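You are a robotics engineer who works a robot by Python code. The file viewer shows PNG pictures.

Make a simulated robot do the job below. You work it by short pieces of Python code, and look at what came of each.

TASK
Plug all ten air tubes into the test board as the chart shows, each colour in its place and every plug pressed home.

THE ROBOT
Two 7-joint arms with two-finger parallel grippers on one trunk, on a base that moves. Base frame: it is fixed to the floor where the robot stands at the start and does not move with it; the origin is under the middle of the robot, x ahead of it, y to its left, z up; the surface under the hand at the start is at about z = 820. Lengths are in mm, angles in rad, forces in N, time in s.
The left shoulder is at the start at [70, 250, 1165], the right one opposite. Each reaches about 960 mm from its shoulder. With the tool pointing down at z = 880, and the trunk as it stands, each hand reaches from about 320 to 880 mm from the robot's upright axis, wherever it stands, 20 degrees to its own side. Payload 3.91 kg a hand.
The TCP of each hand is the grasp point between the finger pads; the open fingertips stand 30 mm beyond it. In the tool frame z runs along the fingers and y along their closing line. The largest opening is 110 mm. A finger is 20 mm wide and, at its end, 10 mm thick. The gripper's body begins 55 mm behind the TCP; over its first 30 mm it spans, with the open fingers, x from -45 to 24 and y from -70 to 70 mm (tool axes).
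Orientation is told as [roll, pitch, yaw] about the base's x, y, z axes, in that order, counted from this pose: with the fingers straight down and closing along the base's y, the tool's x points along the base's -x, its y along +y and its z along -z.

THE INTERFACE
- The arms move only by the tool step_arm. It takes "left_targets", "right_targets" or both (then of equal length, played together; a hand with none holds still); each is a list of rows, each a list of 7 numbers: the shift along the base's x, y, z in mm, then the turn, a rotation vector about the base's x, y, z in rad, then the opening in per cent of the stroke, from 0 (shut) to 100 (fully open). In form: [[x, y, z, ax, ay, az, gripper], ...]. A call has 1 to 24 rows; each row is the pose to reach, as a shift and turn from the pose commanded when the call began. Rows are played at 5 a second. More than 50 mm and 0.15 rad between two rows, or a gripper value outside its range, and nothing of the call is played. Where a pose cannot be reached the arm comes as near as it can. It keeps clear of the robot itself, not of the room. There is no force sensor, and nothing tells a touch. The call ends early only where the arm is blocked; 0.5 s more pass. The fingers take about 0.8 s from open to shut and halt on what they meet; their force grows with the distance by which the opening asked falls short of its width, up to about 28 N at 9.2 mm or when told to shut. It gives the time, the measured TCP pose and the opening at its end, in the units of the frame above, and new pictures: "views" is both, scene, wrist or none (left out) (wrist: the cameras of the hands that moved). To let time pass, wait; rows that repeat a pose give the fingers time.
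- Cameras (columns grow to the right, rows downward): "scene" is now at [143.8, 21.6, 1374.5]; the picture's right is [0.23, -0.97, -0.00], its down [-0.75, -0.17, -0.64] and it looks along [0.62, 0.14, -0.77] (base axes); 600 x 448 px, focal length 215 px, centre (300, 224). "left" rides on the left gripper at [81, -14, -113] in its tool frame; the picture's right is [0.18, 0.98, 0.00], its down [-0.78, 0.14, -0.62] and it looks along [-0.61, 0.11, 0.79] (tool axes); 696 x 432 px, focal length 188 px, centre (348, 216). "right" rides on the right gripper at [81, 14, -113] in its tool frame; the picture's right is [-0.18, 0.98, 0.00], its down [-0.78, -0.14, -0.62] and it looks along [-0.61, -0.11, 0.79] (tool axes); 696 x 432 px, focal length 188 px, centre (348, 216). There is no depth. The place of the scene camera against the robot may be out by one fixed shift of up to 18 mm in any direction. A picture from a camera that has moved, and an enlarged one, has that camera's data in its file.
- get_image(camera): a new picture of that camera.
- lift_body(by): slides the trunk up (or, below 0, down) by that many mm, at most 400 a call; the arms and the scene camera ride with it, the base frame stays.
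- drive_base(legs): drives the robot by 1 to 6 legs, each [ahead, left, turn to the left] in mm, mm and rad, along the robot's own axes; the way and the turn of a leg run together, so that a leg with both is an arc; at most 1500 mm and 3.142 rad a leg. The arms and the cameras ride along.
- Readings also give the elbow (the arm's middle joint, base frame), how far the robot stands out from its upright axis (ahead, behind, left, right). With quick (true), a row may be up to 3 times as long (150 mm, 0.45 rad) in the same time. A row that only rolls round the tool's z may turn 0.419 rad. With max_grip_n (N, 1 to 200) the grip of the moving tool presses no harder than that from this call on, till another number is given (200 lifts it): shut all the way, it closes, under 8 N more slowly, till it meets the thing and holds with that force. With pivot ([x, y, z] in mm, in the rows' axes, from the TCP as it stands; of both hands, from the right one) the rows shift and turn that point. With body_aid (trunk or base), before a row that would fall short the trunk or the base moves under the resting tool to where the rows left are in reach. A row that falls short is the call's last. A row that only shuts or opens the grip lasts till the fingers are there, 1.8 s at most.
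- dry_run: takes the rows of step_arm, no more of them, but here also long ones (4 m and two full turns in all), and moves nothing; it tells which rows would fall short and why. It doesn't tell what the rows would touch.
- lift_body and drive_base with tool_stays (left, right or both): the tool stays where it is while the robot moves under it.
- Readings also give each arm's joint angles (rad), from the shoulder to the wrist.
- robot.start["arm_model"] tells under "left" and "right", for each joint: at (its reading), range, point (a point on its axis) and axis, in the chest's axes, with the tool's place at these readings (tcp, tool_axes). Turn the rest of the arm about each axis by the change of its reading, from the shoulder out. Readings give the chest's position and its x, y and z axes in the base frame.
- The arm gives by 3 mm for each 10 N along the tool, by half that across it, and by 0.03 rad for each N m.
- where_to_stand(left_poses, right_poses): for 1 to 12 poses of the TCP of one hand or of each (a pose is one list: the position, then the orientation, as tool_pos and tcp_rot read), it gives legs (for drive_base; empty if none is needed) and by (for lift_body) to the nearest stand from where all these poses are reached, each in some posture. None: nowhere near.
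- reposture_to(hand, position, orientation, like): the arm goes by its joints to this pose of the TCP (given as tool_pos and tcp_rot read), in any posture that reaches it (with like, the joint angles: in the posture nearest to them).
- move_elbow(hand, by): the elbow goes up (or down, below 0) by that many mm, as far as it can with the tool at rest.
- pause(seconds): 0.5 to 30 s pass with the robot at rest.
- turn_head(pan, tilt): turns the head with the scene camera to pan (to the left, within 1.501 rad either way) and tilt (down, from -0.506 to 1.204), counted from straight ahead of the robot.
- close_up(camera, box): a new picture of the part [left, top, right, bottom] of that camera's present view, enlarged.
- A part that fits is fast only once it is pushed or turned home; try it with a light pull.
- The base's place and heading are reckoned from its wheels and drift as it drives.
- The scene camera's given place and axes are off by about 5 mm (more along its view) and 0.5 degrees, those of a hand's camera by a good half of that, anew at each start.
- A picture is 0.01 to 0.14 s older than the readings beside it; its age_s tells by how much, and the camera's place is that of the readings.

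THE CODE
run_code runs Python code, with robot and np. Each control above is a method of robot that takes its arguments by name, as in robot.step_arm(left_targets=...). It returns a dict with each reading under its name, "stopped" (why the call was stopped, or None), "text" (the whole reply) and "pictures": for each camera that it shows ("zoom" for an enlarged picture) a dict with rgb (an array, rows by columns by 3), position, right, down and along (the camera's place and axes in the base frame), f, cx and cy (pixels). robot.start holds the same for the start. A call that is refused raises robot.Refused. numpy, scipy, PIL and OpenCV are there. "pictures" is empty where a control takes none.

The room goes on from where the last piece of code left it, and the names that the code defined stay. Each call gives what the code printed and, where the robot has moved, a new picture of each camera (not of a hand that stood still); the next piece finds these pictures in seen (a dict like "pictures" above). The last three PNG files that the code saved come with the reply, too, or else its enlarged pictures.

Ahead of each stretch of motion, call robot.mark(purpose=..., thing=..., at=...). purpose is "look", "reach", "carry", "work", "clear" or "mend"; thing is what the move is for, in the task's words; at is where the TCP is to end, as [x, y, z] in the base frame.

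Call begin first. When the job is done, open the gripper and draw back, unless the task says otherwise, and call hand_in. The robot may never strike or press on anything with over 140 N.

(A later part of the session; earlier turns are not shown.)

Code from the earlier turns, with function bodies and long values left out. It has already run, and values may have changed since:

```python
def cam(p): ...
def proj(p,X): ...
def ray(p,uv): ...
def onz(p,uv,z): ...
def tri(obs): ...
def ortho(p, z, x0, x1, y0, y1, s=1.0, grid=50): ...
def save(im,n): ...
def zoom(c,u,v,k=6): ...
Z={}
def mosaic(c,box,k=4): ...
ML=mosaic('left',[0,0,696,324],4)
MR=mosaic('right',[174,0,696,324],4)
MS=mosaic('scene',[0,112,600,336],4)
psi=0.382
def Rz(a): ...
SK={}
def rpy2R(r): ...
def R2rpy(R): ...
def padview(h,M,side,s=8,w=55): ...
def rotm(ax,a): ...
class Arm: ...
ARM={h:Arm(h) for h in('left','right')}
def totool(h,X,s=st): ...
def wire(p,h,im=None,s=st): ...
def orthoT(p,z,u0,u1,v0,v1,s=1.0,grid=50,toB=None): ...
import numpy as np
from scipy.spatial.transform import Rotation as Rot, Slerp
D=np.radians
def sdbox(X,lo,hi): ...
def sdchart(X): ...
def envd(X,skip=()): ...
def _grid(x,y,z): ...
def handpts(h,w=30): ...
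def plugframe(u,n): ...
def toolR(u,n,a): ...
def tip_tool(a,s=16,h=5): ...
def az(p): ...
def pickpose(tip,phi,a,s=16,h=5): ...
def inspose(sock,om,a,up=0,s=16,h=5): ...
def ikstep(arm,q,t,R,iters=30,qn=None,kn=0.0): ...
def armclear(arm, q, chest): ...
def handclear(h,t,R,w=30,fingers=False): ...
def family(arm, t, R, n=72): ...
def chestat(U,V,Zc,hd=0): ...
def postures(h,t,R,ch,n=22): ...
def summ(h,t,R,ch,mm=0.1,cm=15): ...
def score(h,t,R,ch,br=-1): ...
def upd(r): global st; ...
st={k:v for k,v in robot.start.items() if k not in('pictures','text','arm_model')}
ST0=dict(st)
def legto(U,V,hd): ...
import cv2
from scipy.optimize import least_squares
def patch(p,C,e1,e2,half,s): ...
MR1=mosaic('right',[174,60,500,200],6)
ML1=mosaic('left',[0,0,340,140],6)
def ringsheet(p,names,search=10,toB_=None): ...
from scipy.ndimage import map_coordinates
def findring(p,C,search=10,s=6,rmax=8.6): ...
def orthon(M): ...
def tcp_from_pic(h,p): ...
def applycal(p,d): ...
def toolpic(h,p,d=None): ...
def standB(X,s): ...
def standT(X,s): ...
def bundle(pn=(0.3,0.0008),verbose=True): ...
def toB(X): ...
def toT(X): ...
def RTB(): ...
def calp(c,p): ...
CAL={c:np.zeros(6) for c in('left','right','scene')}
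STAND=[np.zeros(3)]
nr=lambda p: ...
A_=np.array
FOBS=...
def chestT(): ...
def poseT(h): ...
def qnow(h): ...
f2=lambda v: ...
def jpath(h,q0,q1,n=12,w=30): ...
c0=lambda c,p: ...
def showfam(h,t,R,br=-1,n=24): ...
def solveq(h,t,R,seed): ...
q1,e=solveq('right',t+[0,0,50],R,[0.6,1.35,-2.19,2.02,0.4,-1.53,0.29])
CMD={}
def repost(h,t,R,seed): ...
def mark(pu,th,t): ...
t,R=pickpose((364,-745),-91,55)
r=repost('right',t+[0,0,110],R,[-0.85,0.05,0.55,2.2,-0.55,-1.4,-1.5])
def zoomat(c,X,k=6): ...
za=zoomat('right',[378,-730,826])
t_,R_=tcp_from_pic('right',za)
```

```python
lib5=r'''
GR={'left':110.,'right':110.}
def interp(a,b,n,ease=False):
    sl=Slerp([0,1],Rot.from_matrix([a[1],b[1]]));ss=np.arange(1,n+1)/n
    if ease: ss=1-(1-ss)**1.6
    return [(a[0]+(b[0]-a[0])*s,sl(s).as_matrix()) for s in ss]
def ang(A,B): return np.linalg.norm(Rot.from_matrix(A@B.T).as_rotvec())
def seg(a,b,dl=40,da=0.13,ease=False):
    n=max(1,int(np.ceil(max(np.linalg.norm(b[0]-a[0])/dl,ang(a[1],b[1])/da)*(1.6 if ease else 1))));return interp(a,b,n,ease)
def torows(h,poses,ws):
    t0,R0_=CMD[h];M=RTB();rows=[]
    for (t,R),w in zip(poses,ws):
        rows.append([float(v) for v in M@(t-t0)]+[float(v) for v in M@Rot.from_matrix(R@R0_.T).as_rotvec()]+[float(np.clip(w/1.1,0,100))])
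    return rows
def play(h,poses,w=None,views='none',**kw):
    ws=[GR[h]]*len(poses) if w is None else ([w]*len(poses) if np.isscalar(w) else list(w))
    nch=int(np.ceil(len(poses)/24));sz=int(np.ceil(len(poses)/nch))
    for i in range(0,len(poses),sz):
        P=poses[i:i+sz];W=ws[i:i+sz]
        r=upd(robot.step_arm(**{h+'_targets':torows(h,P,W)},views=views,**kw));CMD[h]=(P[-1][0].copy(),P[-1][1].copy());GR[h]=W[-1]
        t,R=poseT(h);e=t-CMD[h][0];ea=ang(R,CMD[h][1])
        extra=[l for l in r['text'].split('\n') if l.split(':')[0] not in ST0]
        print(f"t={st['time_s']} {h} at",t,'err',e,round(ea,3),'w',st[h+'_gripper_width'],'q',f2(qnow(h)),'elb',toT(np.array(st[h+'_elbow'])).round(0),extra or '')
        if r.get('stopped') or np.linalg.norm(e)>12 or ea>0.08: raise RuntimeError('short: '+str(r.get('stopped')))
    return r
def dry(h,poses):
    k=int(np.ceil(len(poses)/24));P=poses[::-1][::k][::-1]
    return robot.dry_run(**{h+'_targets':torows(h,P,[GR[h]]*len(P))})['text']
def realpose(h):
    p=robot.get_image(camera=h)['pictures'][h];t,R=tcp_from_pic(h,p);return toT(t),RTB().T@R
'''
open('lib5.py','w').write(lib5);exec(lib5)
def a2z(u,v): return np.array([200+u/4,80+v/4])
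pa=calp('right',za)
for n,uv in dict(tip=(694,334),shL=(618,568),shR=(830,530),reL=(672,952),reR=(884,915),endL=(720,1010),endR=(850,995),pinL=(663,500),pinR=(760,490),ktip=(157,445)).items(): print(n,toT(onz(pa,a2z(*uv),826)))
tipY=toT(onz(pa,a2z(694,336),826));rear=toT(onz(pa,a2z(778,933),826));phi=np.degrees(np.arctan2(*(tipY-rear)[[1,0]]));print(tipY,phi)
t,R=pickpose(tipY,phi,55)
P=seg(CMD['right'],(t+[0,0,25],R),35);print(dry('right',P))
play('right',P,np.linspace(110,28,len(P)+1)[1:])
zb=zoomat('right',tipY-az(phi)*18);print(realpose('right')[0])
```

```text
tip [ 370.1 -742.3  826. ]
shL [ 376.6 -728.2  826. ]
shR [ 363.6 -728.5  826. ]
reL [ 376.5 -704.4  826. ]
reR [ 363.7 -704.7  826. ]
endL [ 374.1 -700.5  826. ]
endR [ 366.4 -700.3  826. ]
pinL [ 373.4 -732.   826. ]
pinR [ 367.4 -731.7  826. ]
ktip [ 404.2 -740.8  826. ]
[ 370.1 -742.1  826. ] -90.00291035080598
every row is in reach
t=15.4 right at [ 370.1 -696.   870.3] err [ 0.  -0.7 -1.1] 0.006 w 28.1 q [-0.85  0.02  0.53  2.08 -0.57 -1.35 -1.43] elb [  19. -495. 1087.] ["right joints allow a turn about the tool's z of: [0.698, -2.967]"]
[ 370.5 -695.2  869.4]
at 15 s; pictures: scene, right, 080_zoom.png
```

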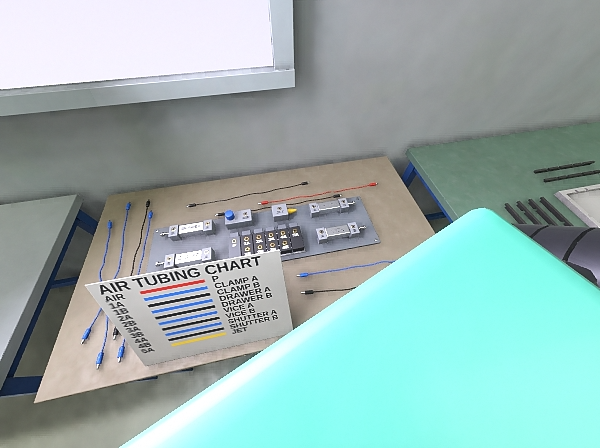

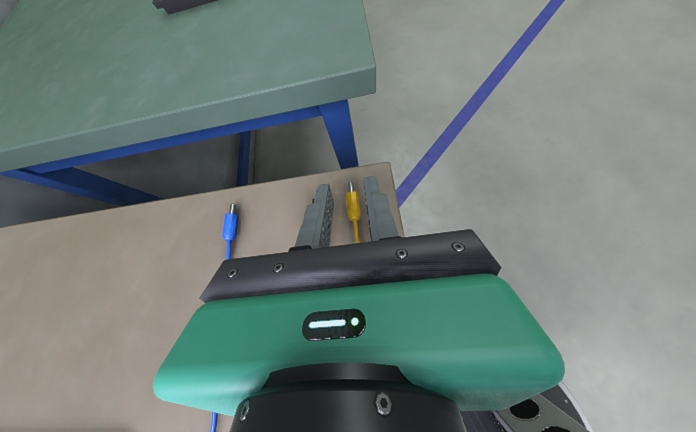

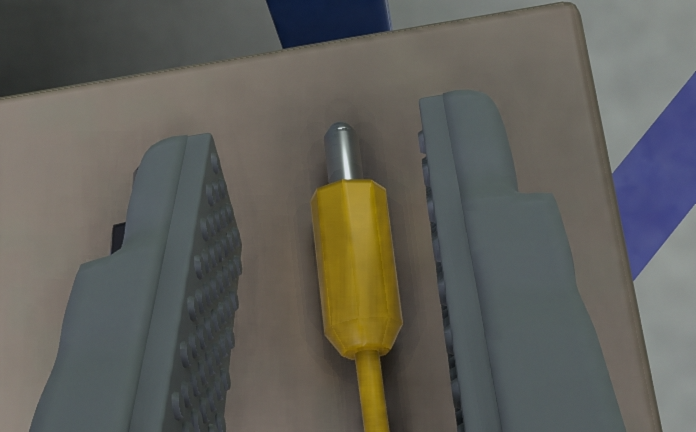

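```python
lib6=r'''
DIM=np.array([6.5,24.,4.5,3.9,3.0,14.,2.6,1.3])  # body r, body len, taper len, taper r, pin r, pin len, chamfer len, tip r
def plugedges(S,u,n,roll,dim,c):
    Rb,Lb,Lt,Rt,rp,Lp,Lc,rt=dim;b=np.cross(u,n);E=[]
    def lathe(prof,N,off,tag,caps):
        th=off+np.arange(N)*2*np.pi/N;d=np.cos(th)[:,None]*n+np.sin(th)[:,None]*b
        V=[S+u*z+r*d for z,r in prof];fr=[]
        for i in range(len(V)-1):
            nr=np.cross(np.roll(V[i],-1,0)-V[i],V[i+1]-V[i]);nr*=np.sign((nr*(d+np.roll(d,-1,0))).sum(1))[:,None];fr.append(((c-V[i])*nr).sum(1)>0)
        f0=np.full(N,(c-V[0][0])@-u>0);f1=np.full(N,(c-V[-1][0])@u>0);ff=[f0]+fr+[f1]
        for i in range(len(V)):
            if i==0 and not caps: continue
            for j in range(N):
                if ff[i][j]!=ff[i+1][j] or (tag==0 and i==len(V)-1 and ff[i][j]): E.append((tag,i,j,i,(j+1)%N))
        for i in range(len(V)-1):
            for j in range(N):
                if fr[i][j]!=fr[i][j-1]: E.append((tag,i,j,i+1,j))
        return V
    V0=lathe([(-Lb-Lt,Rt),(-Lb,Rb),(0,Rb)],8,roll+np.pi/8,0,True);V1=lathe([(0,rp),(Lp-Lc,rp),(Lp-Lc*.35,(rp+2*rt)/3+.25),(Lp,rt*.6)],24,0,1,False)
    return E,np.array(V0),np.array(V1)
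def plugverts(S,u,n,roll,dim):
    Rb,Lb,Lt,Rt,rp,Lp,Lc,rt=dim;b=np.cross(u,n);out=[]
    for prof,N,off in(([(-Lb-Lt,Rt),(-Lb,Rb),(0,Rb)],8,roll+np.pi/8),([(0,rp),(Lp-Lc,rp),(Lp-Lc*.35,(rp+2*rt)/3+.25),(Lp,rt*.6)],24,0)):
        th=off+np.arange(N)*2*np.pi/N;d=np.cos(th)[:,None]*n+np.sin(th)[:,None]*b;out.append(np.array([S+u*z+r*d for z,r in prof]).reshape(-1,3))
    return np.vstack(out)
def fingermask(h,p,w):
    # p: raw picture of hand h. pixels hidden by its own fingers
    q=toolpic(h,p);m=np.zeros(p['rgb'].shape[:2],np.uint8)
    for sg in(-1,1):
        for ys,zs in(([w/2+.6,w/2+11],[30,-8]),([w/2+.6,w/2+15],[-8,-50])):
            uv=proj(q,_grid([-10,10],sg*np.array(ys),zs));cv2.fillConvexPoly(m,cv2.convexHull(uv.astype(np.int32)),1)
    uv=proj(q,_grid([-14,14],[-55,55],[-54,-70]));cv2.fillConvexPoly(m,cv2.convexHull(uv.astype(np.int32)),1)
    return m
def fitplug(pics,model,x0,sig,masks=None,ranges=(2.5,1.6,1.0,.6,.4,.3),fitdim=False):
    # model(x,k)->(S,u,n,roll) in the frame of picture k; ranges in mm
    x0=np.array(x0,float);sig=np.array(sig,float);nx=len(x0)
    if fitdim: x0=np.r_[x0,DIM];sig=np.r_[sig,np.full(8,1.)]
    x=x0.copy();fs=[cv2.GaussianBlur(np.sqrt(p['rgb'].astype(np.float32)*255),(0,0),.9) for p in pics]
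    dim=lambda x:x[nx:] if fitdim else DIM
    for rg in ranges:
        data=[]
        for k,p in enumerate(pics):
            S,u,n,roll=model(x[:nx],k);c=p['position'];E,V0,V1=plugedges(S,u,n,roll,dim(x),c);V=plugverts(S,u,n,roll,dim(x));uv=proj(p,V)
            pm=p['f']/((S-c)@p['along']);hull=cv2.convexHull(uv[:24].astype(np.float32));hp=cv2.convexHull(uv[24:].astype(np.float32));front=(c-S)@u>0
            A=[];B=[];T=[]
            for tag,i,j,i2,j2 in E:
                a,b=(i*8+j,i2*8+j2) if tag==0 else (24+i*24+j,24+i2*24+j2);L=np.linalg.norm(uv[a]-uv[b])/pm
                if L<.15: continue
                m=max(1,int(L/.7))
                for t in (np.arange(m)+.5)/m:
                    q=uv[a]*(1-t)+uv[b]*t;qq=(float(q[0]),float(q[1]))
                    if tag==1 and not front and cv2.pointPolygonTest(hull,qq,True)>-.4*pm: continue
                    if tag==0 and front and cv2.pointPolygonTest(hp,qq,True)>-.3*pm: continue
                    if not(3<q[0]<fs[k].shape[1]-3 and 3<q[1]<fs[k].shape[0]-3): continue
                    if masks and masks[k] is not None and masks[k][int(q[1]),int(q[0])]: continue
                    A.append(a);B.append(b);T.append(t)
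            A=np.array(A,int);B=np.array(B,int);T=np.array(T)[:,None];Q=uv[A]*(1-T)+uv[B]*T;d=uv[B]-uv[A];Nn=np.stack([-d[:,1],d[:,0]],1)/np.linalg.norm(d,axis=1)[:,None]
            r=max(rg*pm,1.5);ss=np.arange(-r-.5,r+.6,.25);Pp=Q[:,None]+Nn[:,None]*ss[None,:,None];Tn=np.stack([Nn[:,1],-Nn[:,0]],1)
            v=sum(np.stack([map_coordinates(fs[k][...,ch],[Pp[...,1]+o*Tn[:,1:]-.5,Pp[...,0]+o*Tn[:,:1]-.5],order=1,mode='nearest') for ch in range(3)],-1) for o in(-1.5,0,1.5))/3
            g=np.linalg.norm(v[:,4:]-v[:,:-4],axis=-1);sm=ss[2:-2];j=(g*np.exp(-.5*(sm/r/1.0)**2)).argmax(1);gi=g[np.arange(len(j)),j]
            wv=np.clip(g-gi[:,None]*.7,0,None)*(np.abs(sm[None]-sm[j][:,None])<2);off=(wv*sm).sum(1)/(wv.sum(1)+1e-6)
            data.append((A,B,T,Nn,Q+Nn*off[:,None],np.clip(gi/8,0,1),pm))
        def res(x):
            out=[(x-x0)/sig]
            for k,(A,B,T,Nn,Qm,w,pm) in enumerate(data):
                uv=proj(pics[k],plugverts(*model(x[:nx],k),dim(x)));e=((uv[A]*(1-T)+uv[B]*T-Qm)*Nn).sum(1)/pm/max(.15,.6/pm,rg/4)
                out.append(w*np.sign(e)*np.sqrt(np.log1p(e*e)))
            return np.concatenate(out)
        x=x0+least_squares(lambda y:res(x0+y*sig),(x-x0)/sig,max_nfev=12,diff_step=None).x*sig
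    ims=[];rms=[]
    for k,p in enumerate(pics):
        A,B,T,Nn,Qm,w,pm=data[k];uv=proj(p,plugverts(*model(x[:nx],k),dim(x)));Q=uv[A]*(1-T)+uv[B]*T;rms.append(float(np.median(np.abs(((Q-Qm)*Nn).sum(1)))/pm))
        ctr=(uv.max(0)+uv.min(0))/2;sc=400/(62*pm);M=np.array([[sc,0,200-sc*ctr[0]+(sc-1)/2],[0,sc,200-sc*ctr[1]+(sc-1)/2]]);im=cv2.warpAffine(p['rgb'],M,(400,400),flags=cv2.INTER_CUBIC)
        for q in Q: cv2.circle(im,tuple(np.round(((q-ctr)*sc+199.5)*8).astype(int)),6,(0,255,0),-1,cv2.LINE_AA,3)
        ims.append(im)
    return x,rms,np.hstack(ims)
def picT(c,p,stand=None):
    q=calp(c,p);s=STAND[-1] if stand is None else STAND[stand];M=Rz(psi+s[2]);q['position']=standT(q['position'],s)
    for k in('right','down','along'): q[k]=q[k]@M
    return q
def lying(x,k=0):
    u=az(x[3])*np.cos(D(x[4]))+np.array([0,0,np.sin(D(x[4]))]);u,n=plugframe(u,[0,0,1]);return np.array(x[:3]),u,n,D(x[5])
'''
open('lib6.py','w').write(lib6);exec(lib6)
FOBS+=[('right',nr(zb),-1,28.1,A_([211,133.]),A_([242,246.]),A_([155,431.]),None),('right',nr(zb),1,28.1,A_([420,98.]),None,A_([457,431.]),None)]
N=bundle()
pa,pb=picT('right',za),picT('right',zb)
x,rms,im=fitplug([pa,pb],lying,[370.1,-728.3,826,-90,0,0],[5,5,5,10,2,10],[fingermask('right',za,110),fingermask('right',zb,28)],fitdim=True)
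print(f2(x),rms);save(im,'fit.png')
```

```text
left [-3.34 -1.48  4.33  2.3  -0.73  3.84]
right [ 0.72 -1.49 -0.33 -3.41 -2.58 -0.32]
scene [-4.73 -6.01 14.52  1.81  2.96  2.73]
shift [ 0.9  2.8 -6.9] pad [ 0.76 -0.18] stands [[ -0.    -0.     0.  ]
 [  0.79   0.04 -13.37]] cost 48.8 z [864.25 864.25 864.23 864.23 864.24 864.24 864.25 864.24 864.24 864.24 866.1  865.91 865.96 865.76 869.13 869.08 866.02 866.02 866.15 866.14]
rms mm [0.02 0.04 0.03 0.02 0.02 0.04]
fing [ 0.7 -0.6  0.1  1.2  0.8 -1.1 -1.  -1.9 -1.9  1.4  4.1 -2.9 -0.5 -1.3  1.5  1.4 -0.8 -0.9 -0.3 -0.2 -1.   1.6  0.5 -1.5 -1.1 -0.6  1.8  2.2 -1.9 -0.3  5.1]
[ 370.31 -730.41  821.22  -90.7     0.98   19.62    6.4    24.28    3.      4.95    0.6    13.3     2.72    0.27] [0.07999337321519774, 0.1371089441295795]
at 15 s; pictures: fit.png
```

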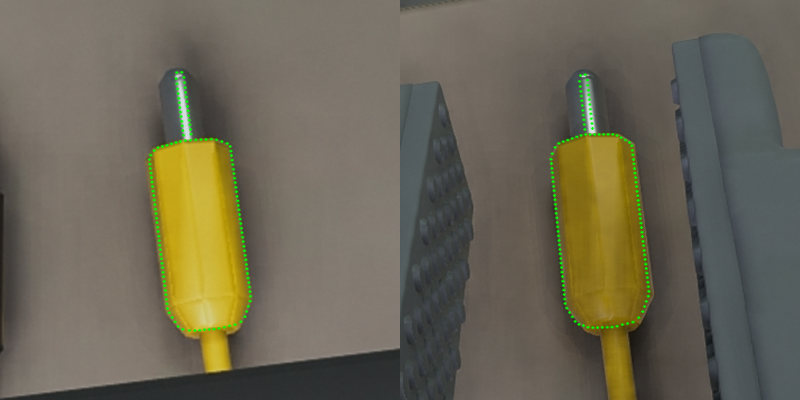

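```python
lib6=lib6.replace("np.sqrt(p['rgb'].astype(np.float32)*255)","prep(p)")+r'''
def prep(p):
    f=np.sqrt(p['rgb'].astype(np.float32)*255);L=f.mean(-1,keepdims=True);C=f-L
    k=cv2.getStructuringElement(cv2.MORPH_ELLIPSE,(9,9));Lo=cv2.morphologyEx(L[...,0],cv2.MORPH_OPEN,k)[...,None]
    return Lo+2*C
'''
open('lib6.py','w').write(lib6);exec(lib6)
DIM[:]=[6.5,24,4.5,3.9,3.0,14,2.6,1.3]
ms=[fingermask('right',za,110),fingermask('right',zb,28)]
for p,m in zip((pa,pb),ms):
    x,rms,im=fitplug([p],lying,[370.1,-728.3,826,-90,0,22.5],[5,5,5,10,.1,3],[m],ranges=(1.2,.8,.5,.3,.3));print(f2(x),rms)
x,rms,im=fitplug([pa,pb],lying,[370.1,-728.3,826,-90,0,22.5],[5,5,5,10,.1,3],ms,ranges=(1.0,.7,.5,.3,.3),fitdim=True)
print(f2(x),rms)
p0=picT('right',Z['r1'],0);p1=picT('left',Z['l2'],0)
x2,rms,im2=fitplug([p0,p1],lying,[460,-217,825.5,83,0,22.5],[5,5,5,10,.1,3],ranges=(2,1.5,1.0,.7,.5,.3));print(f2(x2),rms)
x2,rms,im3=fitplug([p0,p1],lying,[519.5,-213,825.5,87,0,22.5],[5,5,5,10,.1,3],ranges=(2,1.5,1.0,.7,.5,.3));print(f2(x2),rms)
x2,rms,im4=fitplug([pa,picT('right',MR,0)],lying,[370.1,-728.3,826,-90,0,22.5],[5,5,5,10,.1,3],ranges=(2,1.5,1.0,.7,.5,.3));print(f2(x2),rms)
save(np.vstack([np.hstack([im,im2]),np.hstack([im3,im4])]),'fit.png')
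```

```text
[ 370.89 -730.9   818.63  -89.86   -0.04   18.  ] [0.05941313812362096]
[ 370.19 -730.02  821.4   -90.2    -0.04   23.51] [0.04982048863291949]
[ 370.5  -730.37  821.15  -89.9     0.01   22.35    6.3    24.62    3.8     4.13    2.81   13.63    2.53    1.18] [0.09043609561340801, 0.11690473861804955]
[ 459.16 -218.81  822.6    83.35    0.22   14.15] [0.20318360674134006, 0.17041261310229863]
[ 519.8  -213.35  823.68   87.72    0.03   19.69] [0.1253515606881358, 0.11635403595026136]
[ 370.96 -731.26  817.27  -89.83   -0.02   19.09] [0.06983363694539978, 0.5416551302454884]
at 15 s; pictures: fit.png
```

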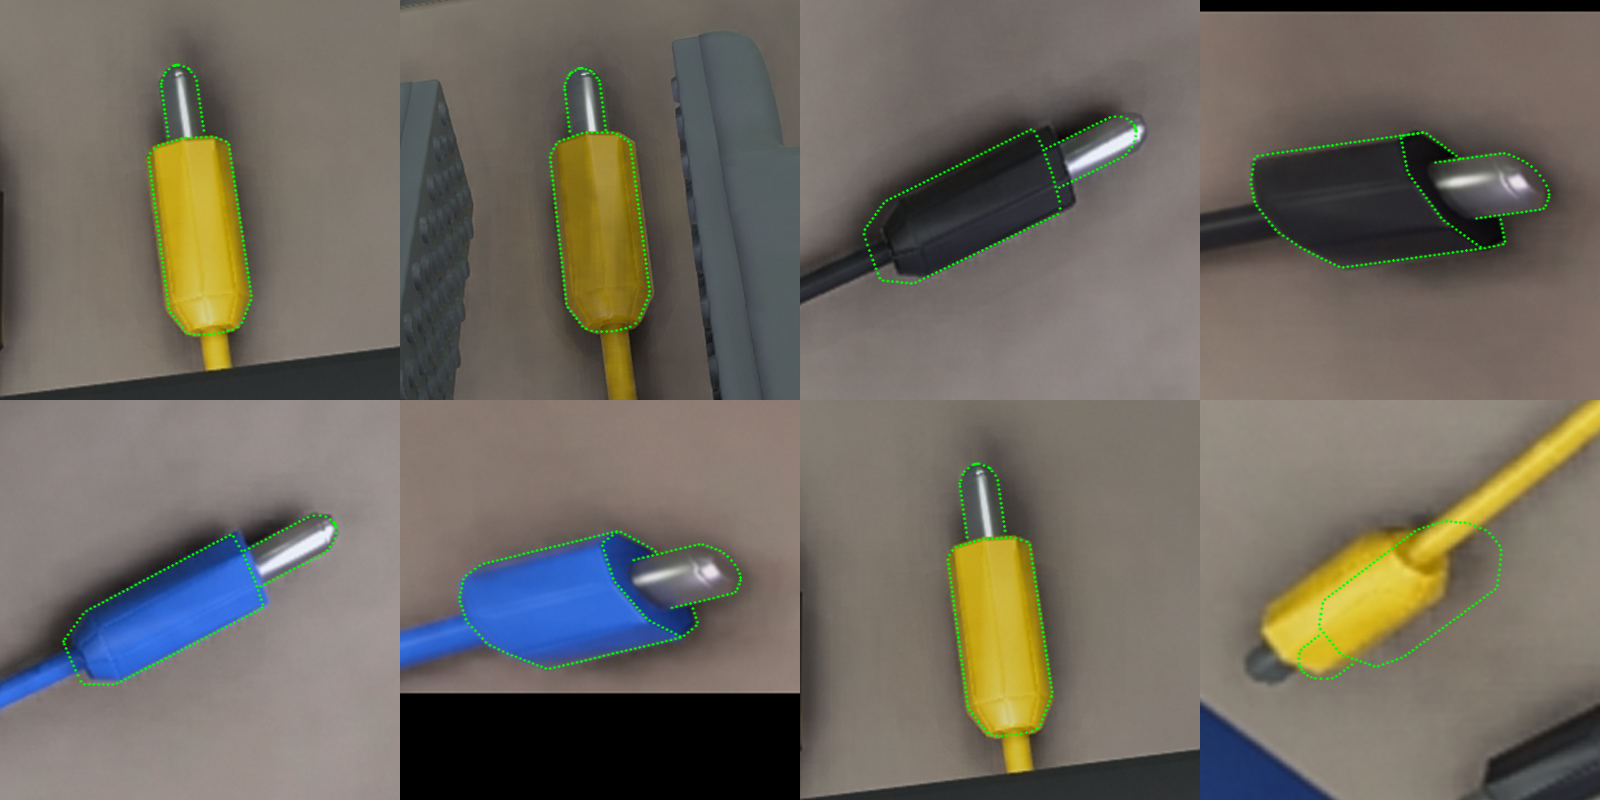

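```python
DIM[:]=[6.2,24.2,3.9,4.0,2.8,13.5,2.5,1.2]
views={'ML':picT('left',ML,0),'MR':picT('right',MR,0),'ML1':picT('left',ML1,1),'MR1':picT('right',MR1,1)}
q=applycal(MS,CAL['scene']);q['position']=q['position']+CAL['shift'];q['position']=standT(q['position'],STAND[0])
for k_ in('right','down','along'):q[k_]=q[k_]@Rz(psi)
views['MS']=q;views['za']=pa;views['zb']=pb
views['zc']=picT('right',zoomat('right',[500,-720,826]))
cands={'bluL':([519.8,-213,825.5,87],['ML','MR']),'blkL':([459.5,-217.3,825.5,83],['ML','MR']),'k1L':([837,63,825.5,89],['ML','MR1','ML1']),'k2L':([908,182.5,825.5,92],['ML','MR','MR1','ML1','MS']),'redL':([866,-119,825.5,90],['MR1','ML1','MS']),'yelR':([370.1,-728.4,825.5,-90],['za','zb','MR','MS']),'bluR':([501,-726,825.5,-92],['zc','MS'])}
sheet=[]
for n,(x0,vs) in cands.items():
    obs=[]
    for v in vs:
        x,rms,im=fitplug([views[v]],lying,x0+[0,22.5],[5,5,.01,4,.1,1],ranges=(4,3,2,1.2,.7,.5));obs.append((views[v],proj(views[v],x[:3]-az(x[3])*10)));sheet.append(cv2.resize(im,(150,150),interpolation=cv2.INTER_AREA))
    X,res=tri(obs);print(n,X,[r_ for r_ in res])
sheet+=[np.zeros((150,150,3),np.uint8)]*(30-len(sheet));save(np.vstack([np.hstack(sheet[i*10:i*10+10]) for i in range(3)]),'fit.png')
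```

```text
bluL [ 519.4 -222.6  824.5] [array([ 0.1, -1. ]), array([-0.1,  0.8])]
blkL [ 458.4 -226.9  824.6] [array([-0.1, -1.4]), array([-0.1,  1. ])]
k1L [836.6  53.4 826.8] [array([-0.9,  0.4]), array([ 0.5, -0.7]), array([0.9, 1.1])]
numpy/_core/fromnumeric.py:3860: RuntimeWarning: Mean of empty slice.
  return _methods._mean(a, axis=axis, dtype=dtype,
numpy/_core/_methods.py:144: RuntimeWarning: invalid value encountered in scalar divide
  ret = ret.dtype.type(ret / rcount)
k2L [909.  172.3 824.5] [array([0.5, 0.1]), array([1.2, 1. ]), array([-1. , -0.9]), array([ 0.2, -0. ]), array([-0.1,  0.4])]
redL [ 860.9 -126.5  826.5] [array([-0.5, -1.1]), array([0.5, 0.9]), array([-0.2, -0.3])]
yelR [ 368.3 -718.4  827.5] [array([ 8.2, -0.3]), array([ 7.8, -5.6]), array([2.6, 2.2]), array([-2.4, -1.5])]
bluR [ 498.9 -713.8  830.1] [array([4.2, 0.8]), array([ 0.1, -0.8])]
at 15 s; pictures: fit.png
```

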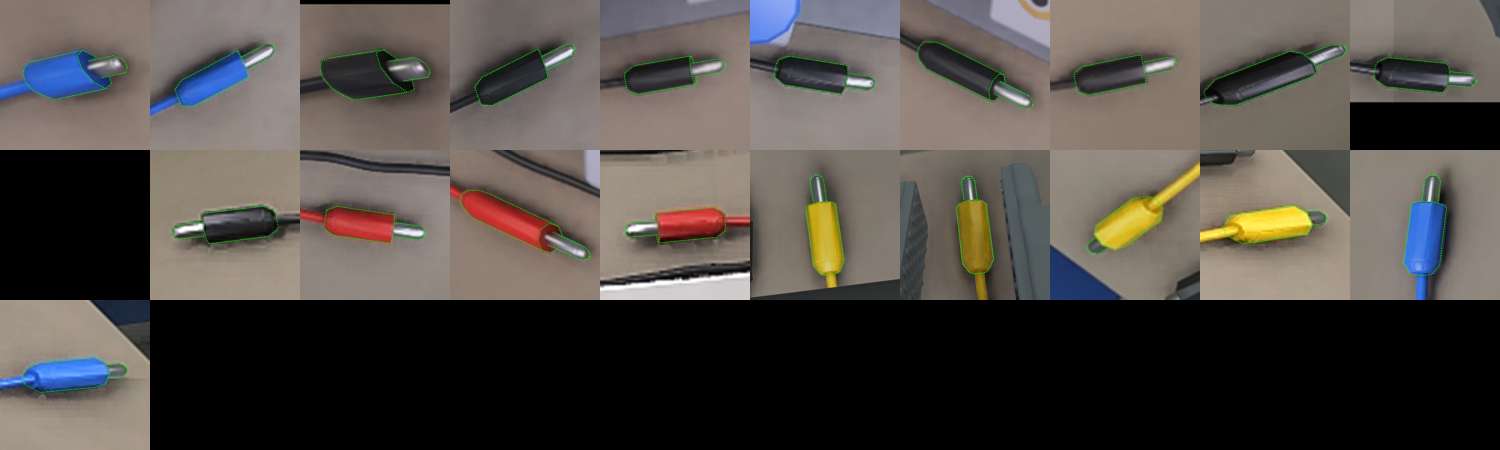

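```python
lib7=r'''
def sh_tool(a,s=16,h=5.2): return tip_tool(D(a),s-12,h)
def pickS(S,phi,a,s=16,h=5.2,z=826.2):
    R=toolR(az(phi),[0,0,1],D(a));return np.array([S[0],S[1],z])-R@sh_tool(a,s,h),R
def measure_lying(h,S,phi,big=True,z=826.2):
    zz=zoomat(h,np.array([S[0],S[1],z])-az(phi)*7);p=picT(h,zz);m=[fingermask(h,zz,GR[h])]
    x,rms,im=fitplug([p],lying,[S[0],S[1],z,phi,0,22.5],[6,6,.01,8,.1,8],m,ranges=(4,3,2,1.2,.7,.5,.3) if big else (1.5,1,.7,.5,.3))
    x2,rms2,_=fitplug([p],lying,x,[6,6,5,8,.1,8],m,ranges=(.6,.4,.3))
    t,R=tcp_from_pic(h,zz);print('plug',f2(x),f2(rms),'free z',round(x2[2],1),'tcp(cam)',toT(t));return x,im,(toT(t),RTB().T@R),zz
'''
open('lib7.py','w').write(lib7);exec(lib7)
x,im,(tc,Rc_),_=measure_lying('right',[370.2,-728.4],-90,False)
t,R=pickS(x,x[3],55);cur=np.r_[tc[:2],(tc[2]+poseT('right')[0][2])/2]
goal=CMD['right'][0]+(t-cur);print(t,goal)
play('right',seg(CMD['right'],(goal,R),20,ease=True))
x,im2,(tc,Rc_),zc=measure_lying('right',x,x[3],False)
print('shoulder in tool',(x[:3]-tc)@Rc_,'want',sh_tool(55));save(np.hstack([im,im2]),'fit.png')
```

```text
plug [ 369.37 -728.13  826.2   -90.58   -0.02    9.33] [0.1] free z 824.8 tcp(cam) [ 370.5 -695.4  869.4]
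[ 369.7 -693.3  846.4] [ 369.3 -693.2  848. ]
t=16.2 right at [ 368.6 -694.5  846.8] err [-0.7 -1.3 -1.2] 0.005 w 28.1 q [-0.83  0.02  0.51  2.02 -0.6  -1.33 -1.4 ] elb [  22. -489. 1077.] ["right joints allow a turn about the tool's z of: [0.698, -2.967]"]
plug [ 368.63 -728.79  826.2   -90.42   -0.      9.83] [0.08] free z 825.7 tcp(cam) [ 368.4 -693.3  848.1]
shoulder in tool [ 2.2 -0.7 41.6] want [ 3.4  0.  40.1]
at 16 s; pictures: scene, right, fit.png
```

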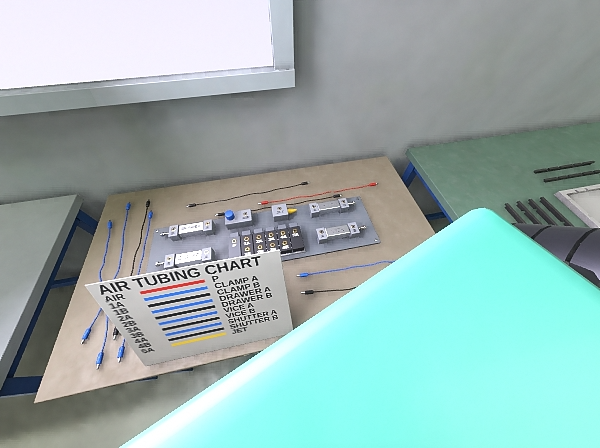

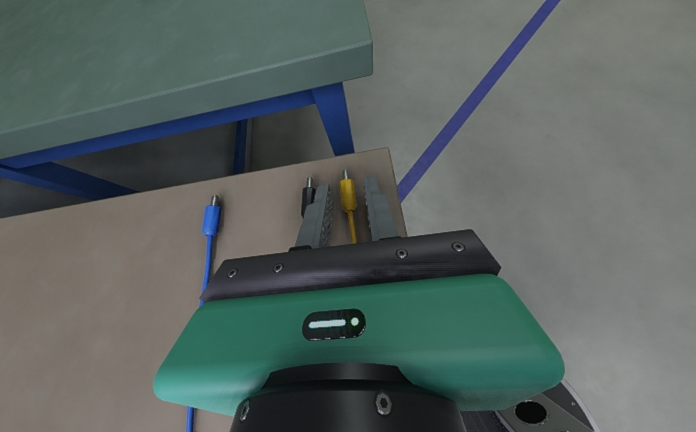

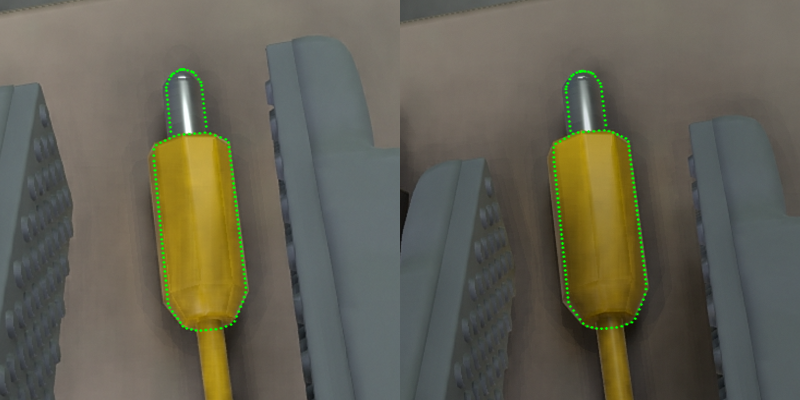

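```python
t,R=CMD['right'];t=t+[0.3,0,-0.9]
play('right',[(t,R),(t,R)],[28,0])
zg=zoomat('right',[369,-722,826]);save(zg['rgb'],'g.png')
def rot_about(pose,G,Rn):
    t,R=pose;c=t+R@G;return c-Rn@G,Rn
G=sh_tool(55)
mark('carry','yellow tube',inspose(SK['5A'],-90,55)[0])
play('right',seg(CMD['right'],(t+[0,15,60],R),25))
zh=zoom('right',348,200);
```

```text
t=16.9 right at [ 369.5 -692.9  846.1] err [-0.1  0.3 -1. ] 0.005 w 11.7 q [-0.83  0.02  0.51  2.02 -0.6  -1.33 -1.4 ] elb [  20. -490. 1075.] ["right joints allow a turn about the tool's z of: [0.698, -2.967]"]
t=18.1 right at [ 369.5 -677.7  906.4] err [-0.1  0.5 -0.7] 0.005 w 11.4 q [-0.87  0.01  0.53  2.2  -0.57 -1.44 -1.48] elb [   9. -490. 1090.] ["right joints allow a turn about the tool's z of: [0.698, -2.967]"]
at 18 s; pictures: scene, right, g.png
```

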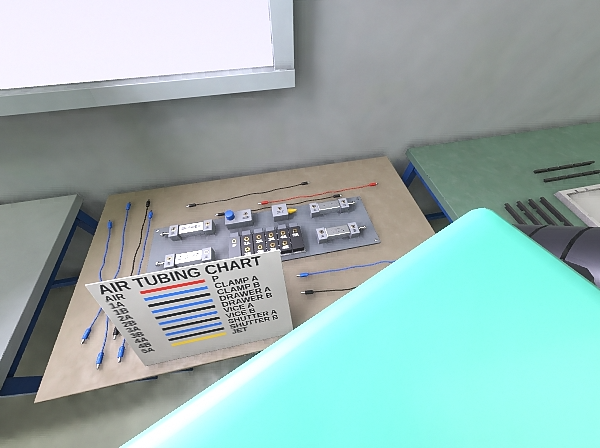

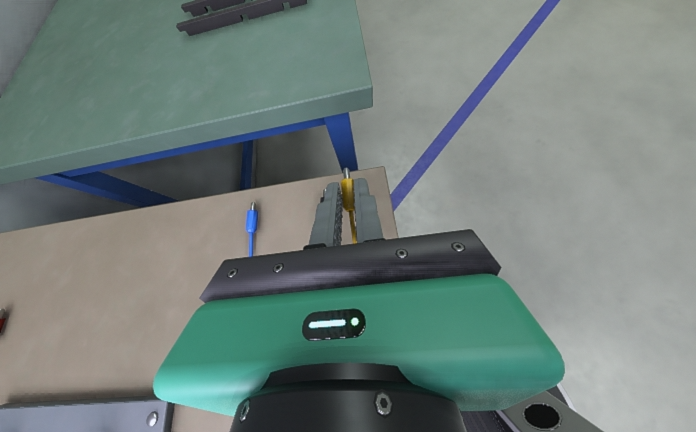

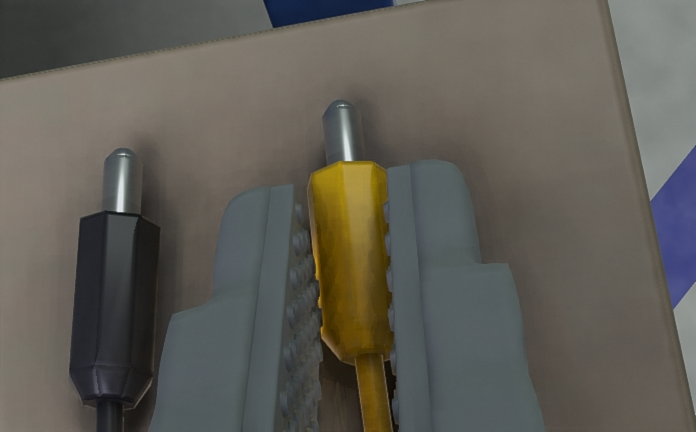

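```python
lib6=lib6.replace("if fr[i][j]!=fr[i][j-1]: E.append","if fr[i][j]!=fr[i][j-1] or (tag==0 and i==1 and fr[i][j]): E.append").replace("return x,rms,np.hstack(ims)","global FITQ;FITQ=qual;return x,rms,np.hstack(ims)").replace("ims=[];rms=[]","ims=[];rms=[];qual=0").replace("        ctr=(uv.max(0)","        qual+=float((w*np.exp(-(((Q-Qm)*Nn).sum(1)/pm/.15)**2)).mean())\n        ctr=(uv.max(0)")
open('lib6.py','w').write(lib6);exec(lib6)
lib8=r'''
def held(x,k=0):
    # x: along, lateral, normal offsets from the nominal shoulder point; a; yaw; roll ; x[6]=nominal a
    a=D(x[3]);u=np.array([np.cos(a),np.tan(D(x[4])),np.sin(a)]);u,n=plugframe(u,[np.sin(a),0,-np.cos(a)]);a0=D(x[6])
    S=sh_tool(x[6])+x[0]*np.array([np.cos(a0),0,np.sin(a0)])+[0,x[1],0]+x[2]*np.array([np.sin(a0),0,-np.cos(a0)]);return S,u,n,D(x[5])
def multifit(pics,model,x0,sig,masks,ranges,rolls=(0,11,22,34)):
    best=None
    for r in rolls:
        x=np.array(x0,float);x[5]=r;o=fitplug(pics,model,x,sig,masks,ranges)
        if best is None or FITQ>best[0]: best=(FITQ,o)
    return best[1]+(best[0],)
def measure_held(h,zz,a,x0=None,sig=(3,.6,1.5,4,3,5,1e-3)):
    p=toolpic(h,zz);m=[fingermask(h,zz,st[h+'_gripper_width'])]
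    x,rms,im,q=multifit([p],held,[0,0,0,a,0,0,a] if x0 is None else x0,sig,m,(1.8,1.2,.8,.5,.3,.3));print('held',f2(x),f2(rms),round(q,2));return x,im
def measure_lying(h,S,phi,big=True,z=826.2):
    zz=zoomat(h,np.array([S[0],S[1],z])-az(phi)*7);p=picT(h,zz);m=[fingermask(h,zz,GR[h])];x=[S[0],S[1],z,phi,0,22.5]
    if big: x,rms,im=fitplug([p],lying,x,[6,6,.01,8,.1,1],m,ranges=(5,4,3,2,1.2))
    x,rms,im,q=multifit([p],lying,x,[6,6,.01,8,.1,5],m,(1.5,1,.7,.5,.3))
    x2,rms2,_=fitplug([p],lying,x,[6,6,5,8,.1,5],m,ranges=(.6,.4,.3))
    t,R=tcp_from_pic(h,zz);print('plug',f2(x),f2(rms),round(q,2),'free z',round(x2[2],1),'tcp(cam)',toT(t));return x,im,(toT(t),RTB().T@R),zz
'''
open('lib8.py','w').write(lib8);exec(lib8)
x1,im1=measure_held('right',zg,55);x2,im2=measure_held('right',zh,55)
pg=picT('right',zg)
xk,rms,im3,q=multifit([pg],lying,[404.5,-727,826.2,-95,0,22],[5,5,.01,5,.1,5],None,(2,1.5,1,.7,.5,.3));print(f2(xk),rms,q)
xk,rms,im3=fitplug([pg],lying,xk,[5,5,.01,5,.1,5],None,(.7,.5,.3,.3),fitdim=True);print(f2(xk),rms)
save(np.hstack([im1,im2,im3]),'fit.png')
```

```text
held [-0.31  0.09  0.21 57.61 -0.06 22.21 55.  ] [0.12] 0.47
held [ 1.15 -0.1  -2.2  55.88 -0.4  21.23 55.  ] [0.09] 0.56
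[ 404.23 -725.98  826.2   -96.57   -0.04   18.39] [0.10668408508273973] 0.4371656949319601
[ 404.2  -726.15  826.2   -96.46   -0.04   18.36    6.32   23.56    4.27    3.93    3.     13.64    2.58    0.8 ] [0.060524546283121865]
at 18 s; pictures: fit.png
```

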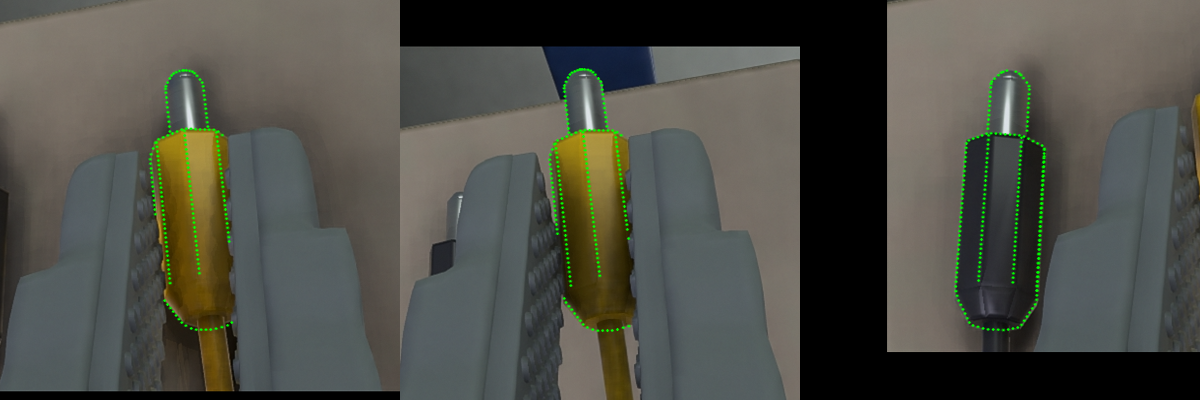

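```python
lib9=r'''
from scipy.interpolate import PchipInterpolator
from scipy.spatial.transform import RotationSpline
def curve(way,G=np.zeros(3),dl=42,da=0.135,slow=True):
    # way: list of TCP poses (first = present); the point G of the tool follows a smooth line
    pts=np.array([t+R@G for t,R in way]);Rs=[R for t,R in way]
    c=np.r_[0,np.cumsum([max(np.linalg.norm(pts[i+1]-pts[i])/dl,ang(Rs[i+1],Rs[i])/da,1e-3) for i in range(len(way)-1)])]
    fp=PchipInterpolator(c,pts);rv=Slerp(c,Rot.from_matrix(Rs));s=np.linspace(0,c[-1],600)
    Rr=rv(s).as_matrix();T=fp(s)-Rr@G
    d=np.maximum(np.linalg.norm(np.diff(T,axis=0),axis=1)/dl,(rv(s[1:])*rv(s[:-1]).inv()).magnitude()/da);L=np.r_[0,np.cumsum(d)]
    if slow:
        v=np.minimum(1,np.sqrt(np.minimum(L[1:]+.15,L[-1]-L[:-1]+.05)/1.6));L=np.r_[0,np.cumsum(d/v)]
    n=int(np.ceil(L[-1]));ss=np.interp(np.arange(1,n+1)/n*L[-1],L,s);ss[-1]=c[-1]
    return [(fp(x)-rv(x).as_matrix()@G,rv(x).as_matrix()) for x in ss]
def simpath(h,poses,q=None,every=4,w=None,ch=None,quiet=False):
    ch=ch or chestT();a=ARM[h];q=qnow(h) if q is None else np.array(q);worst=[1e9,1e9,1e9,0];prev=None;wn=['','']
    for i,(t,R) in enumerate(poses):
        q0=q;q,e=ikstep(a,q,(t-ch[0])@ch[1],ch[1].T@R,25);c=armclear(a,q,ch);hc=handclear(h,t,R,GR[h] if w is None else w);mg=np.minimum(q-a.lim[:,0],a.lim[:,1]-q).min()
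        if c[0]<worst[0]:wn[0]=c[1]
        if hc[0]<worst[1]:wn[1]=hc[1]
        worst=[min(worst[0],c[0]),min(worst[1],hc[0]),min(worst[2],mg),max(worst[3],np.abs(q-q0).max() if e<1e-3 else 9)]
        if not quiet and (i%every==every-1 or i==len(poses)-1): print(i,t.round(0),f2(q),'elb',c[2].round(0),round(c[0]),c[1],hc,'' if e<1e-3 else 'FAIL')
    if not quiet: print('worst arm %.0f %s hand %.0f %s margin %.2f step %.2f'%(worst[0],wn[0],worst[1],wn[1],worst[2],worst[3]))
    return q,worst
def insS(S,om,a,G=None):
    R=toolR([0,0,-1],az(om),D(a));return np.array(S,float)-R@(sh_tool(a) if G is None else G),R
def midS(S,om,a,pitch):
    # plug pitched down by pitch (0 lying, 90 pin down), leaning toward om
    u=az(om)*np.cos(D(pitch))+np.array([0,0,-np.sin(D(pitch))]);n=az(om)*np.sin(D(pitch))+np.array([0,0,np.cos(D(pitch))]);R=toolR(u,n,D(a));return np.array(S,float)-R@sh_tool(a),R
'''
open('lib9.py','w').write(lib9);exec(lib9)
DIM[:]=[6.33,23.7,4.25,3.95,2.95,13.6,2.55,1.0]
q,_=simpath('right',[(np.array([368.6,-694.5,847]),CMD['right'][1])],q=[-0.92,0.04,0.62,2.31,-0.46,-1.49,-1.54])
G=sh_tool(55);S5=SK['5A']
way=[CMD['right'],midS([470,-590,940],-90,55,40),midS([640,-330,945],-90,55,88),insS(S5+[0,0,13.6+14],-90,55)]
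P=curve(way,G);print(len(P));simpath('right',P);print(dry('right',P))
```

```text
0 [ 369. -694.  847.] [-0.82  0.02  0.51  2.02 -0.6  -1.33 -1.4 ] elb [  23. -491. 1075.] 78 table (21.7, 'body:table') 
worst arm 78 table hand 22 body:table margin 0.33 step 0.29
17
3 [ 430. -619.  961.] [-0.7   0.1   0.67  2.4  -0.05 -1.79 -1.71] elb [  68. -509. 1047.] 210 table (165.9, 'body:table') 
7 [ 523. -515.  983.] [-0.58  0.52  0.54  2.34  0.73 -1.91 -1.2 ] elb [ 188. -630. 1064.] 201 table (176.7, 'body:vice') 
11 [ 621. -383.  982.] [-0.18  0.41  0.36  2.13  0.96 -1.88 -1.12] elb [ 294. -548.  999.] 110 table (157.2, 'body:vice') 
15 [ 674. -257.  935.] [ 0.01  0.26  0.13  1.91  0.85 -1.71 -1.11] elb [ 337. -467.  975.] 85 table (101.5, 'cam:vice') 
16 [ 677. -245.  927.] [ 0.02  0.24  0.11  1.88  0.83 -1.68 -1.12] elb [ 339. -459.  974.] 84 table (93.0, 'cam:vice') 
worst arm 84 table hand 93 cam:vice margin 0.00 step 0.50
every row is in reach
at 18 s; pictures: scene
```

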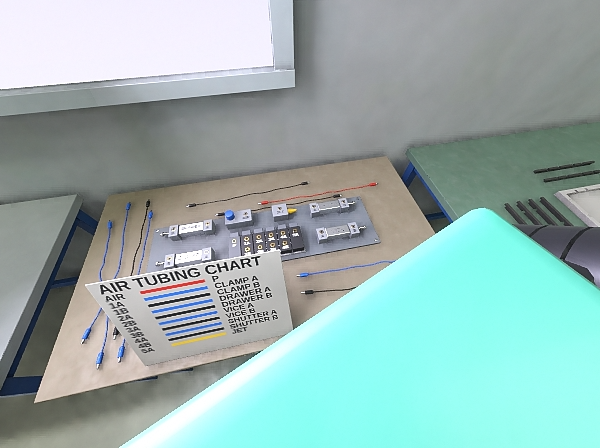

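```python
way=[CMD['right'],midS([480,-630,900],-90,55,10),midS([620,-470,935],-90,55,55),midS([668,-290,935],-90,55,88),insS(S5+[0,0,13.6+14],-90,55)]
P=curve(way,G);print(len(P));q,w_=simpath('right',P,every=3);print(dry('right',P))
print(max(np.linalg.norm(t+R@G-[367,-245,826]) for t,R in P))
```

```text
18
2 [ 442. -630.  918.] [-0.67  0.06  0.47  2.24 -0.52 -1.64 -1.6 ] elb [  72. -489. 1037.] 159 table (100.8, 'body:table') 
5 [ 527. -563.  943.] [-0.37  0.1   0.48  2.26 -0.33 -1.91 -1.76] elb [ 176. -466.  984.] 132 table (110.2, 'body:vice') 
8 [ 597. -500.  970.] [ 0.2  -0.24  0.84  2.19 -0.52 -2.01 -2.31] elb [ 337. -271.  980.] 61 chart (152.5, 'body:vice') 
11 [ 641. -414.  975.] [ 0.67 -0.4   1.22  2.04 -0.68 -2.01 -2.56] elb [ 455. -166. 1071.] -52 chart (160.0, 'body:vice') FAIL
14 [ 669. -305.  970.] [ 1.81 -0.14  2.57  1.96 -1.37 -1.16 -3.  ] elb [ 631. -203. 1440.] 210 vice (139.2, 'body:vice') FAIL
17 [ 677. -245.  927.] [ 1.64 -0.32  2.51  1.88 -1.13 -1.28 -2.97] elb [ 600. -138. 1373.] 149 chart (93.0, 'cam:vice') 
worst arm -52 chart hand 86 body:table margin 0.00 step 9.00
every row is in reach
462.24886060004076
at 18 s; pictures: scene
```

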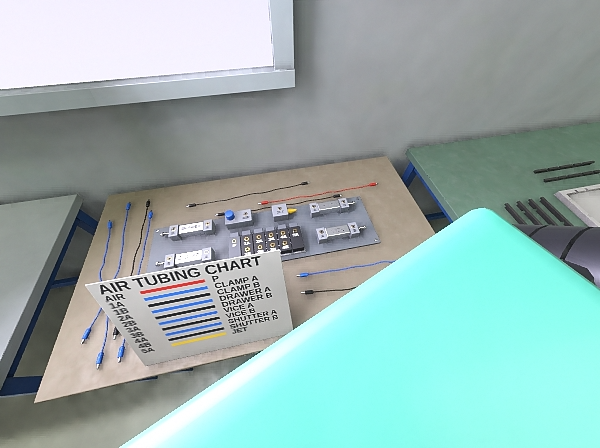

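```python
for vias in([midS([400,-680,925],-90,55,45),midS([480,-610,935],-90,55,85),midS([650,-340,935],-90,55,90)],
            [midS([390,-690,905],-90,55,50),midS([470,-620,915],-100,55,90),midS([650,-340,930],-100,55,90)],
            [midS([400,-670,900],-100,55,50),midS([520,-560,925],-115,55,90),midS([660,-310,930],-105,55,90)]):
    way=[CMD['right']]+vias+[insS(S5+[0,0,13.6+14],-90,55)]
    P=curve(way,G);print(len(P),max(np.linalg.norm(t+R@G-[367,-245,826]) for t,R in P));q,w_=simpath('right',P,every=4)
```

```text
24 471.6251792907193
3 [ 380. -676.  945.] [-0.9   0.1   0.78  2.34  0.1  -1.57 -1.69] elb [  14. -530. 1102.] 227 table (149.2, 'body:table') 
7 [ 413. -665.  969.] [-0.8   0.23  1.04  2.23  0.79 -1.81 -1.79] elb [  62. -571. 1086.] 248 table (203.2, 'body:table') 
11 [ 479. -628.  972.] [-0.58  0.34  1.06  1.98  1.23 -2.   -1.73] elb [ 148. -584. 1044.] 193 table (187.6, 'body:table') 
15 [ 578. -500.  971.] [-0.32  0.34  0.74  2.04  1.13 -1.97 -1.44] elb [ 234. -551. 1003.] 129 table (154.6, 'body:rodv') 
19 [ 652. -355.  970.] [-0.06  0.27  0.4   2.    0.95 -1.9  -1.23] elb [ 313. -487.  977.] 87 table (136.9, 'body:vice') 
23 [ 677. -245.  927.] [ 0.03  0.16  0.18  1.88  0.76 -1.75 -1.18] elb [ 333. -427.  967.] 77 table (93.0, 'cam:vice') 
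worst arm 77 table hand 92 body:table margin 0.01 step 0.21
25 472.01979592057916
3 [ 375. -683.  930.] [-0.91  0.09  0.77  2.3   0.1  -1.52 -1.68] elb [  10. -530. 1107.] 216 table (134.3, 'body:table') 
7 [ 394. -682.  946.] [-0.87  0.21  1.03  2.17  0.82 -1.69 -1.81] elb [  41. -571. 1104.] 246 table (180.9, 'body:table') 
11 [ 453. -650.  950.] [-0.67  0.29  1.09  1.95  1.25 -1.87 -1.72] elb [ 110. -579. 1059.] 206 table (166.0, 'body:table') 
15 [ 549. -537.  958.] [-0.45  0.31  0.85  2.03  1.2  -1.85 -1.42] elb [ 184. -556. 1015.] 155 table (163.7, 'body:rodv') 
19 [ 633. -395.  964.] [-0.19  0.28  0.5   2.06  0.98 -1.8  -1.15] elb [ 270. -509.  983.] 98 table (131.7, 'body:vice') 
23 [ 675. -259.  933.] [ 0.01  0.21  0.17  1.91  0.81 -1.73 -1.14] elb [ 331. -451.  971.] 81 table (98.8, 'cam:vice') 
24 [ 677. -245.  927.] [ 0.03  0.2   0.14  1.88  0.8  -1.72 -1.15] elb [ 336. -444.  970.] 80 table (93.0, 'cam:vice') 
worst arm 80 table hand 90 body:table margin 0.12 step 0.21
23 471.7033904029137
3 [ 380. -677.  925.] [-0.85  0.07  0.77  2.29  0.06 -1.57 -1.63] elb [  21. -516. 1088.] 208 table (128.3, 'body:table') 
7 [ 408. -658.  943.] [-0.73  0.14  1.03  2.21  0.7  -1.8  -1.68] elb [  65. -533. 1060.] 223 table (176.9, 'body:table') 
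11 [ 494. -596.  960.] [-0.45  0.15  1.1   2.09  1.05 -1.94 -1.47] elb [ 155. -505. 1002.] 161 table (175.4, 'body:table') 
15 [ 589. -470.  963.] [-0.23  0.12  0.81  2.12  0.93 -1.92 -1.27] elb [ 230. -460.  972.] 103 table (143.5, 'body:rodv') 
19 [ 659. -318.  964.] [-0.02  0.06  0.44  2.06  0.7  -1.88 -1.15] elb [ 300. -403.  962.] 73 table (129.8, 'cam:vice') 
22 [ 677. -245.  927.] [ 0.06  0.05  0.26  1.88  0.67 -1.82 -1.27] elb [ 328. -388.  964.] 74 table (93.0, 'cam:vice') 
worst arm 73 table hand 89 body:table margin 0.06 step 0.19
at 18 s; pictures: none, as the robot has not moved
```

```python
def go(h,P,w=None,minclr=20,chunk=24):
    ws=[GR[h]]*len(P) if w is None else ([w]*len(P) if np.isscalar(w) else list(w))
    nch=int(np.ceil(len(P)/chunk));sz=int(np.ceil(len(P)/nch))
    for i in range(0,len(P),sz):
        q,w_=simpath(h,P[i:],quiet=True);assert w_[0]>minclr and w_[3]<1,w_
        q,_=simpath(h,P[i:i+sz],quiet=True)
        play(h,P[i:i+sz],ws[i:i+sz]);print('   predicted',f2(q))
lib5=lib5.replace("not in ST0]","not in ST0 and 'joints allow' not in l]");open('lib5.py','w').write(lib5);_g=dict(GR);exec(lib5);GR.update(_g)
way=[CMD['right'],midS([390,-687,905],-90,55,50),midS([470,-615,915],-100,55,90),midS([650,-340,930],-100,55,90),insS(S5+[0,0,13.6+14],-90,55)]
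P=curve(way,G);print(dry('right',P));go('right',P)
zs=zoomat('scene',S5+[0,0,20]);zr=zoomat('right',S5+[0,0,15])
```

```text
every row is in reach
t=21.6 right at [ 471.9 -630.5  949.9] err [ 0.5 -0.9 -0.5] 0.003 w 11.9 q [-0.76  0.36  1.    1.93  1.42 -1.73 -1.63] elb [ 102. -611. 1084.] 
   predicted [-0.61  0.29  1.07  1.92  1.3  -1.89 -1.66]
t=24.5 right at [ 676.1 -245.1  926.9] err [-1.3  0.1  0.2] 0.003 w 11.9 q [-0.    0.36  0.03  1.9   0.92 -1.59 -1.03] elb [ 348. -503.  985.] 
   predicted [ 0.01  0.36  0.02  1.88  0.92 -1.59 -1.03]
at 25 s; pictures: scene, right, 105_zoom.png, 107_zoom.png
```

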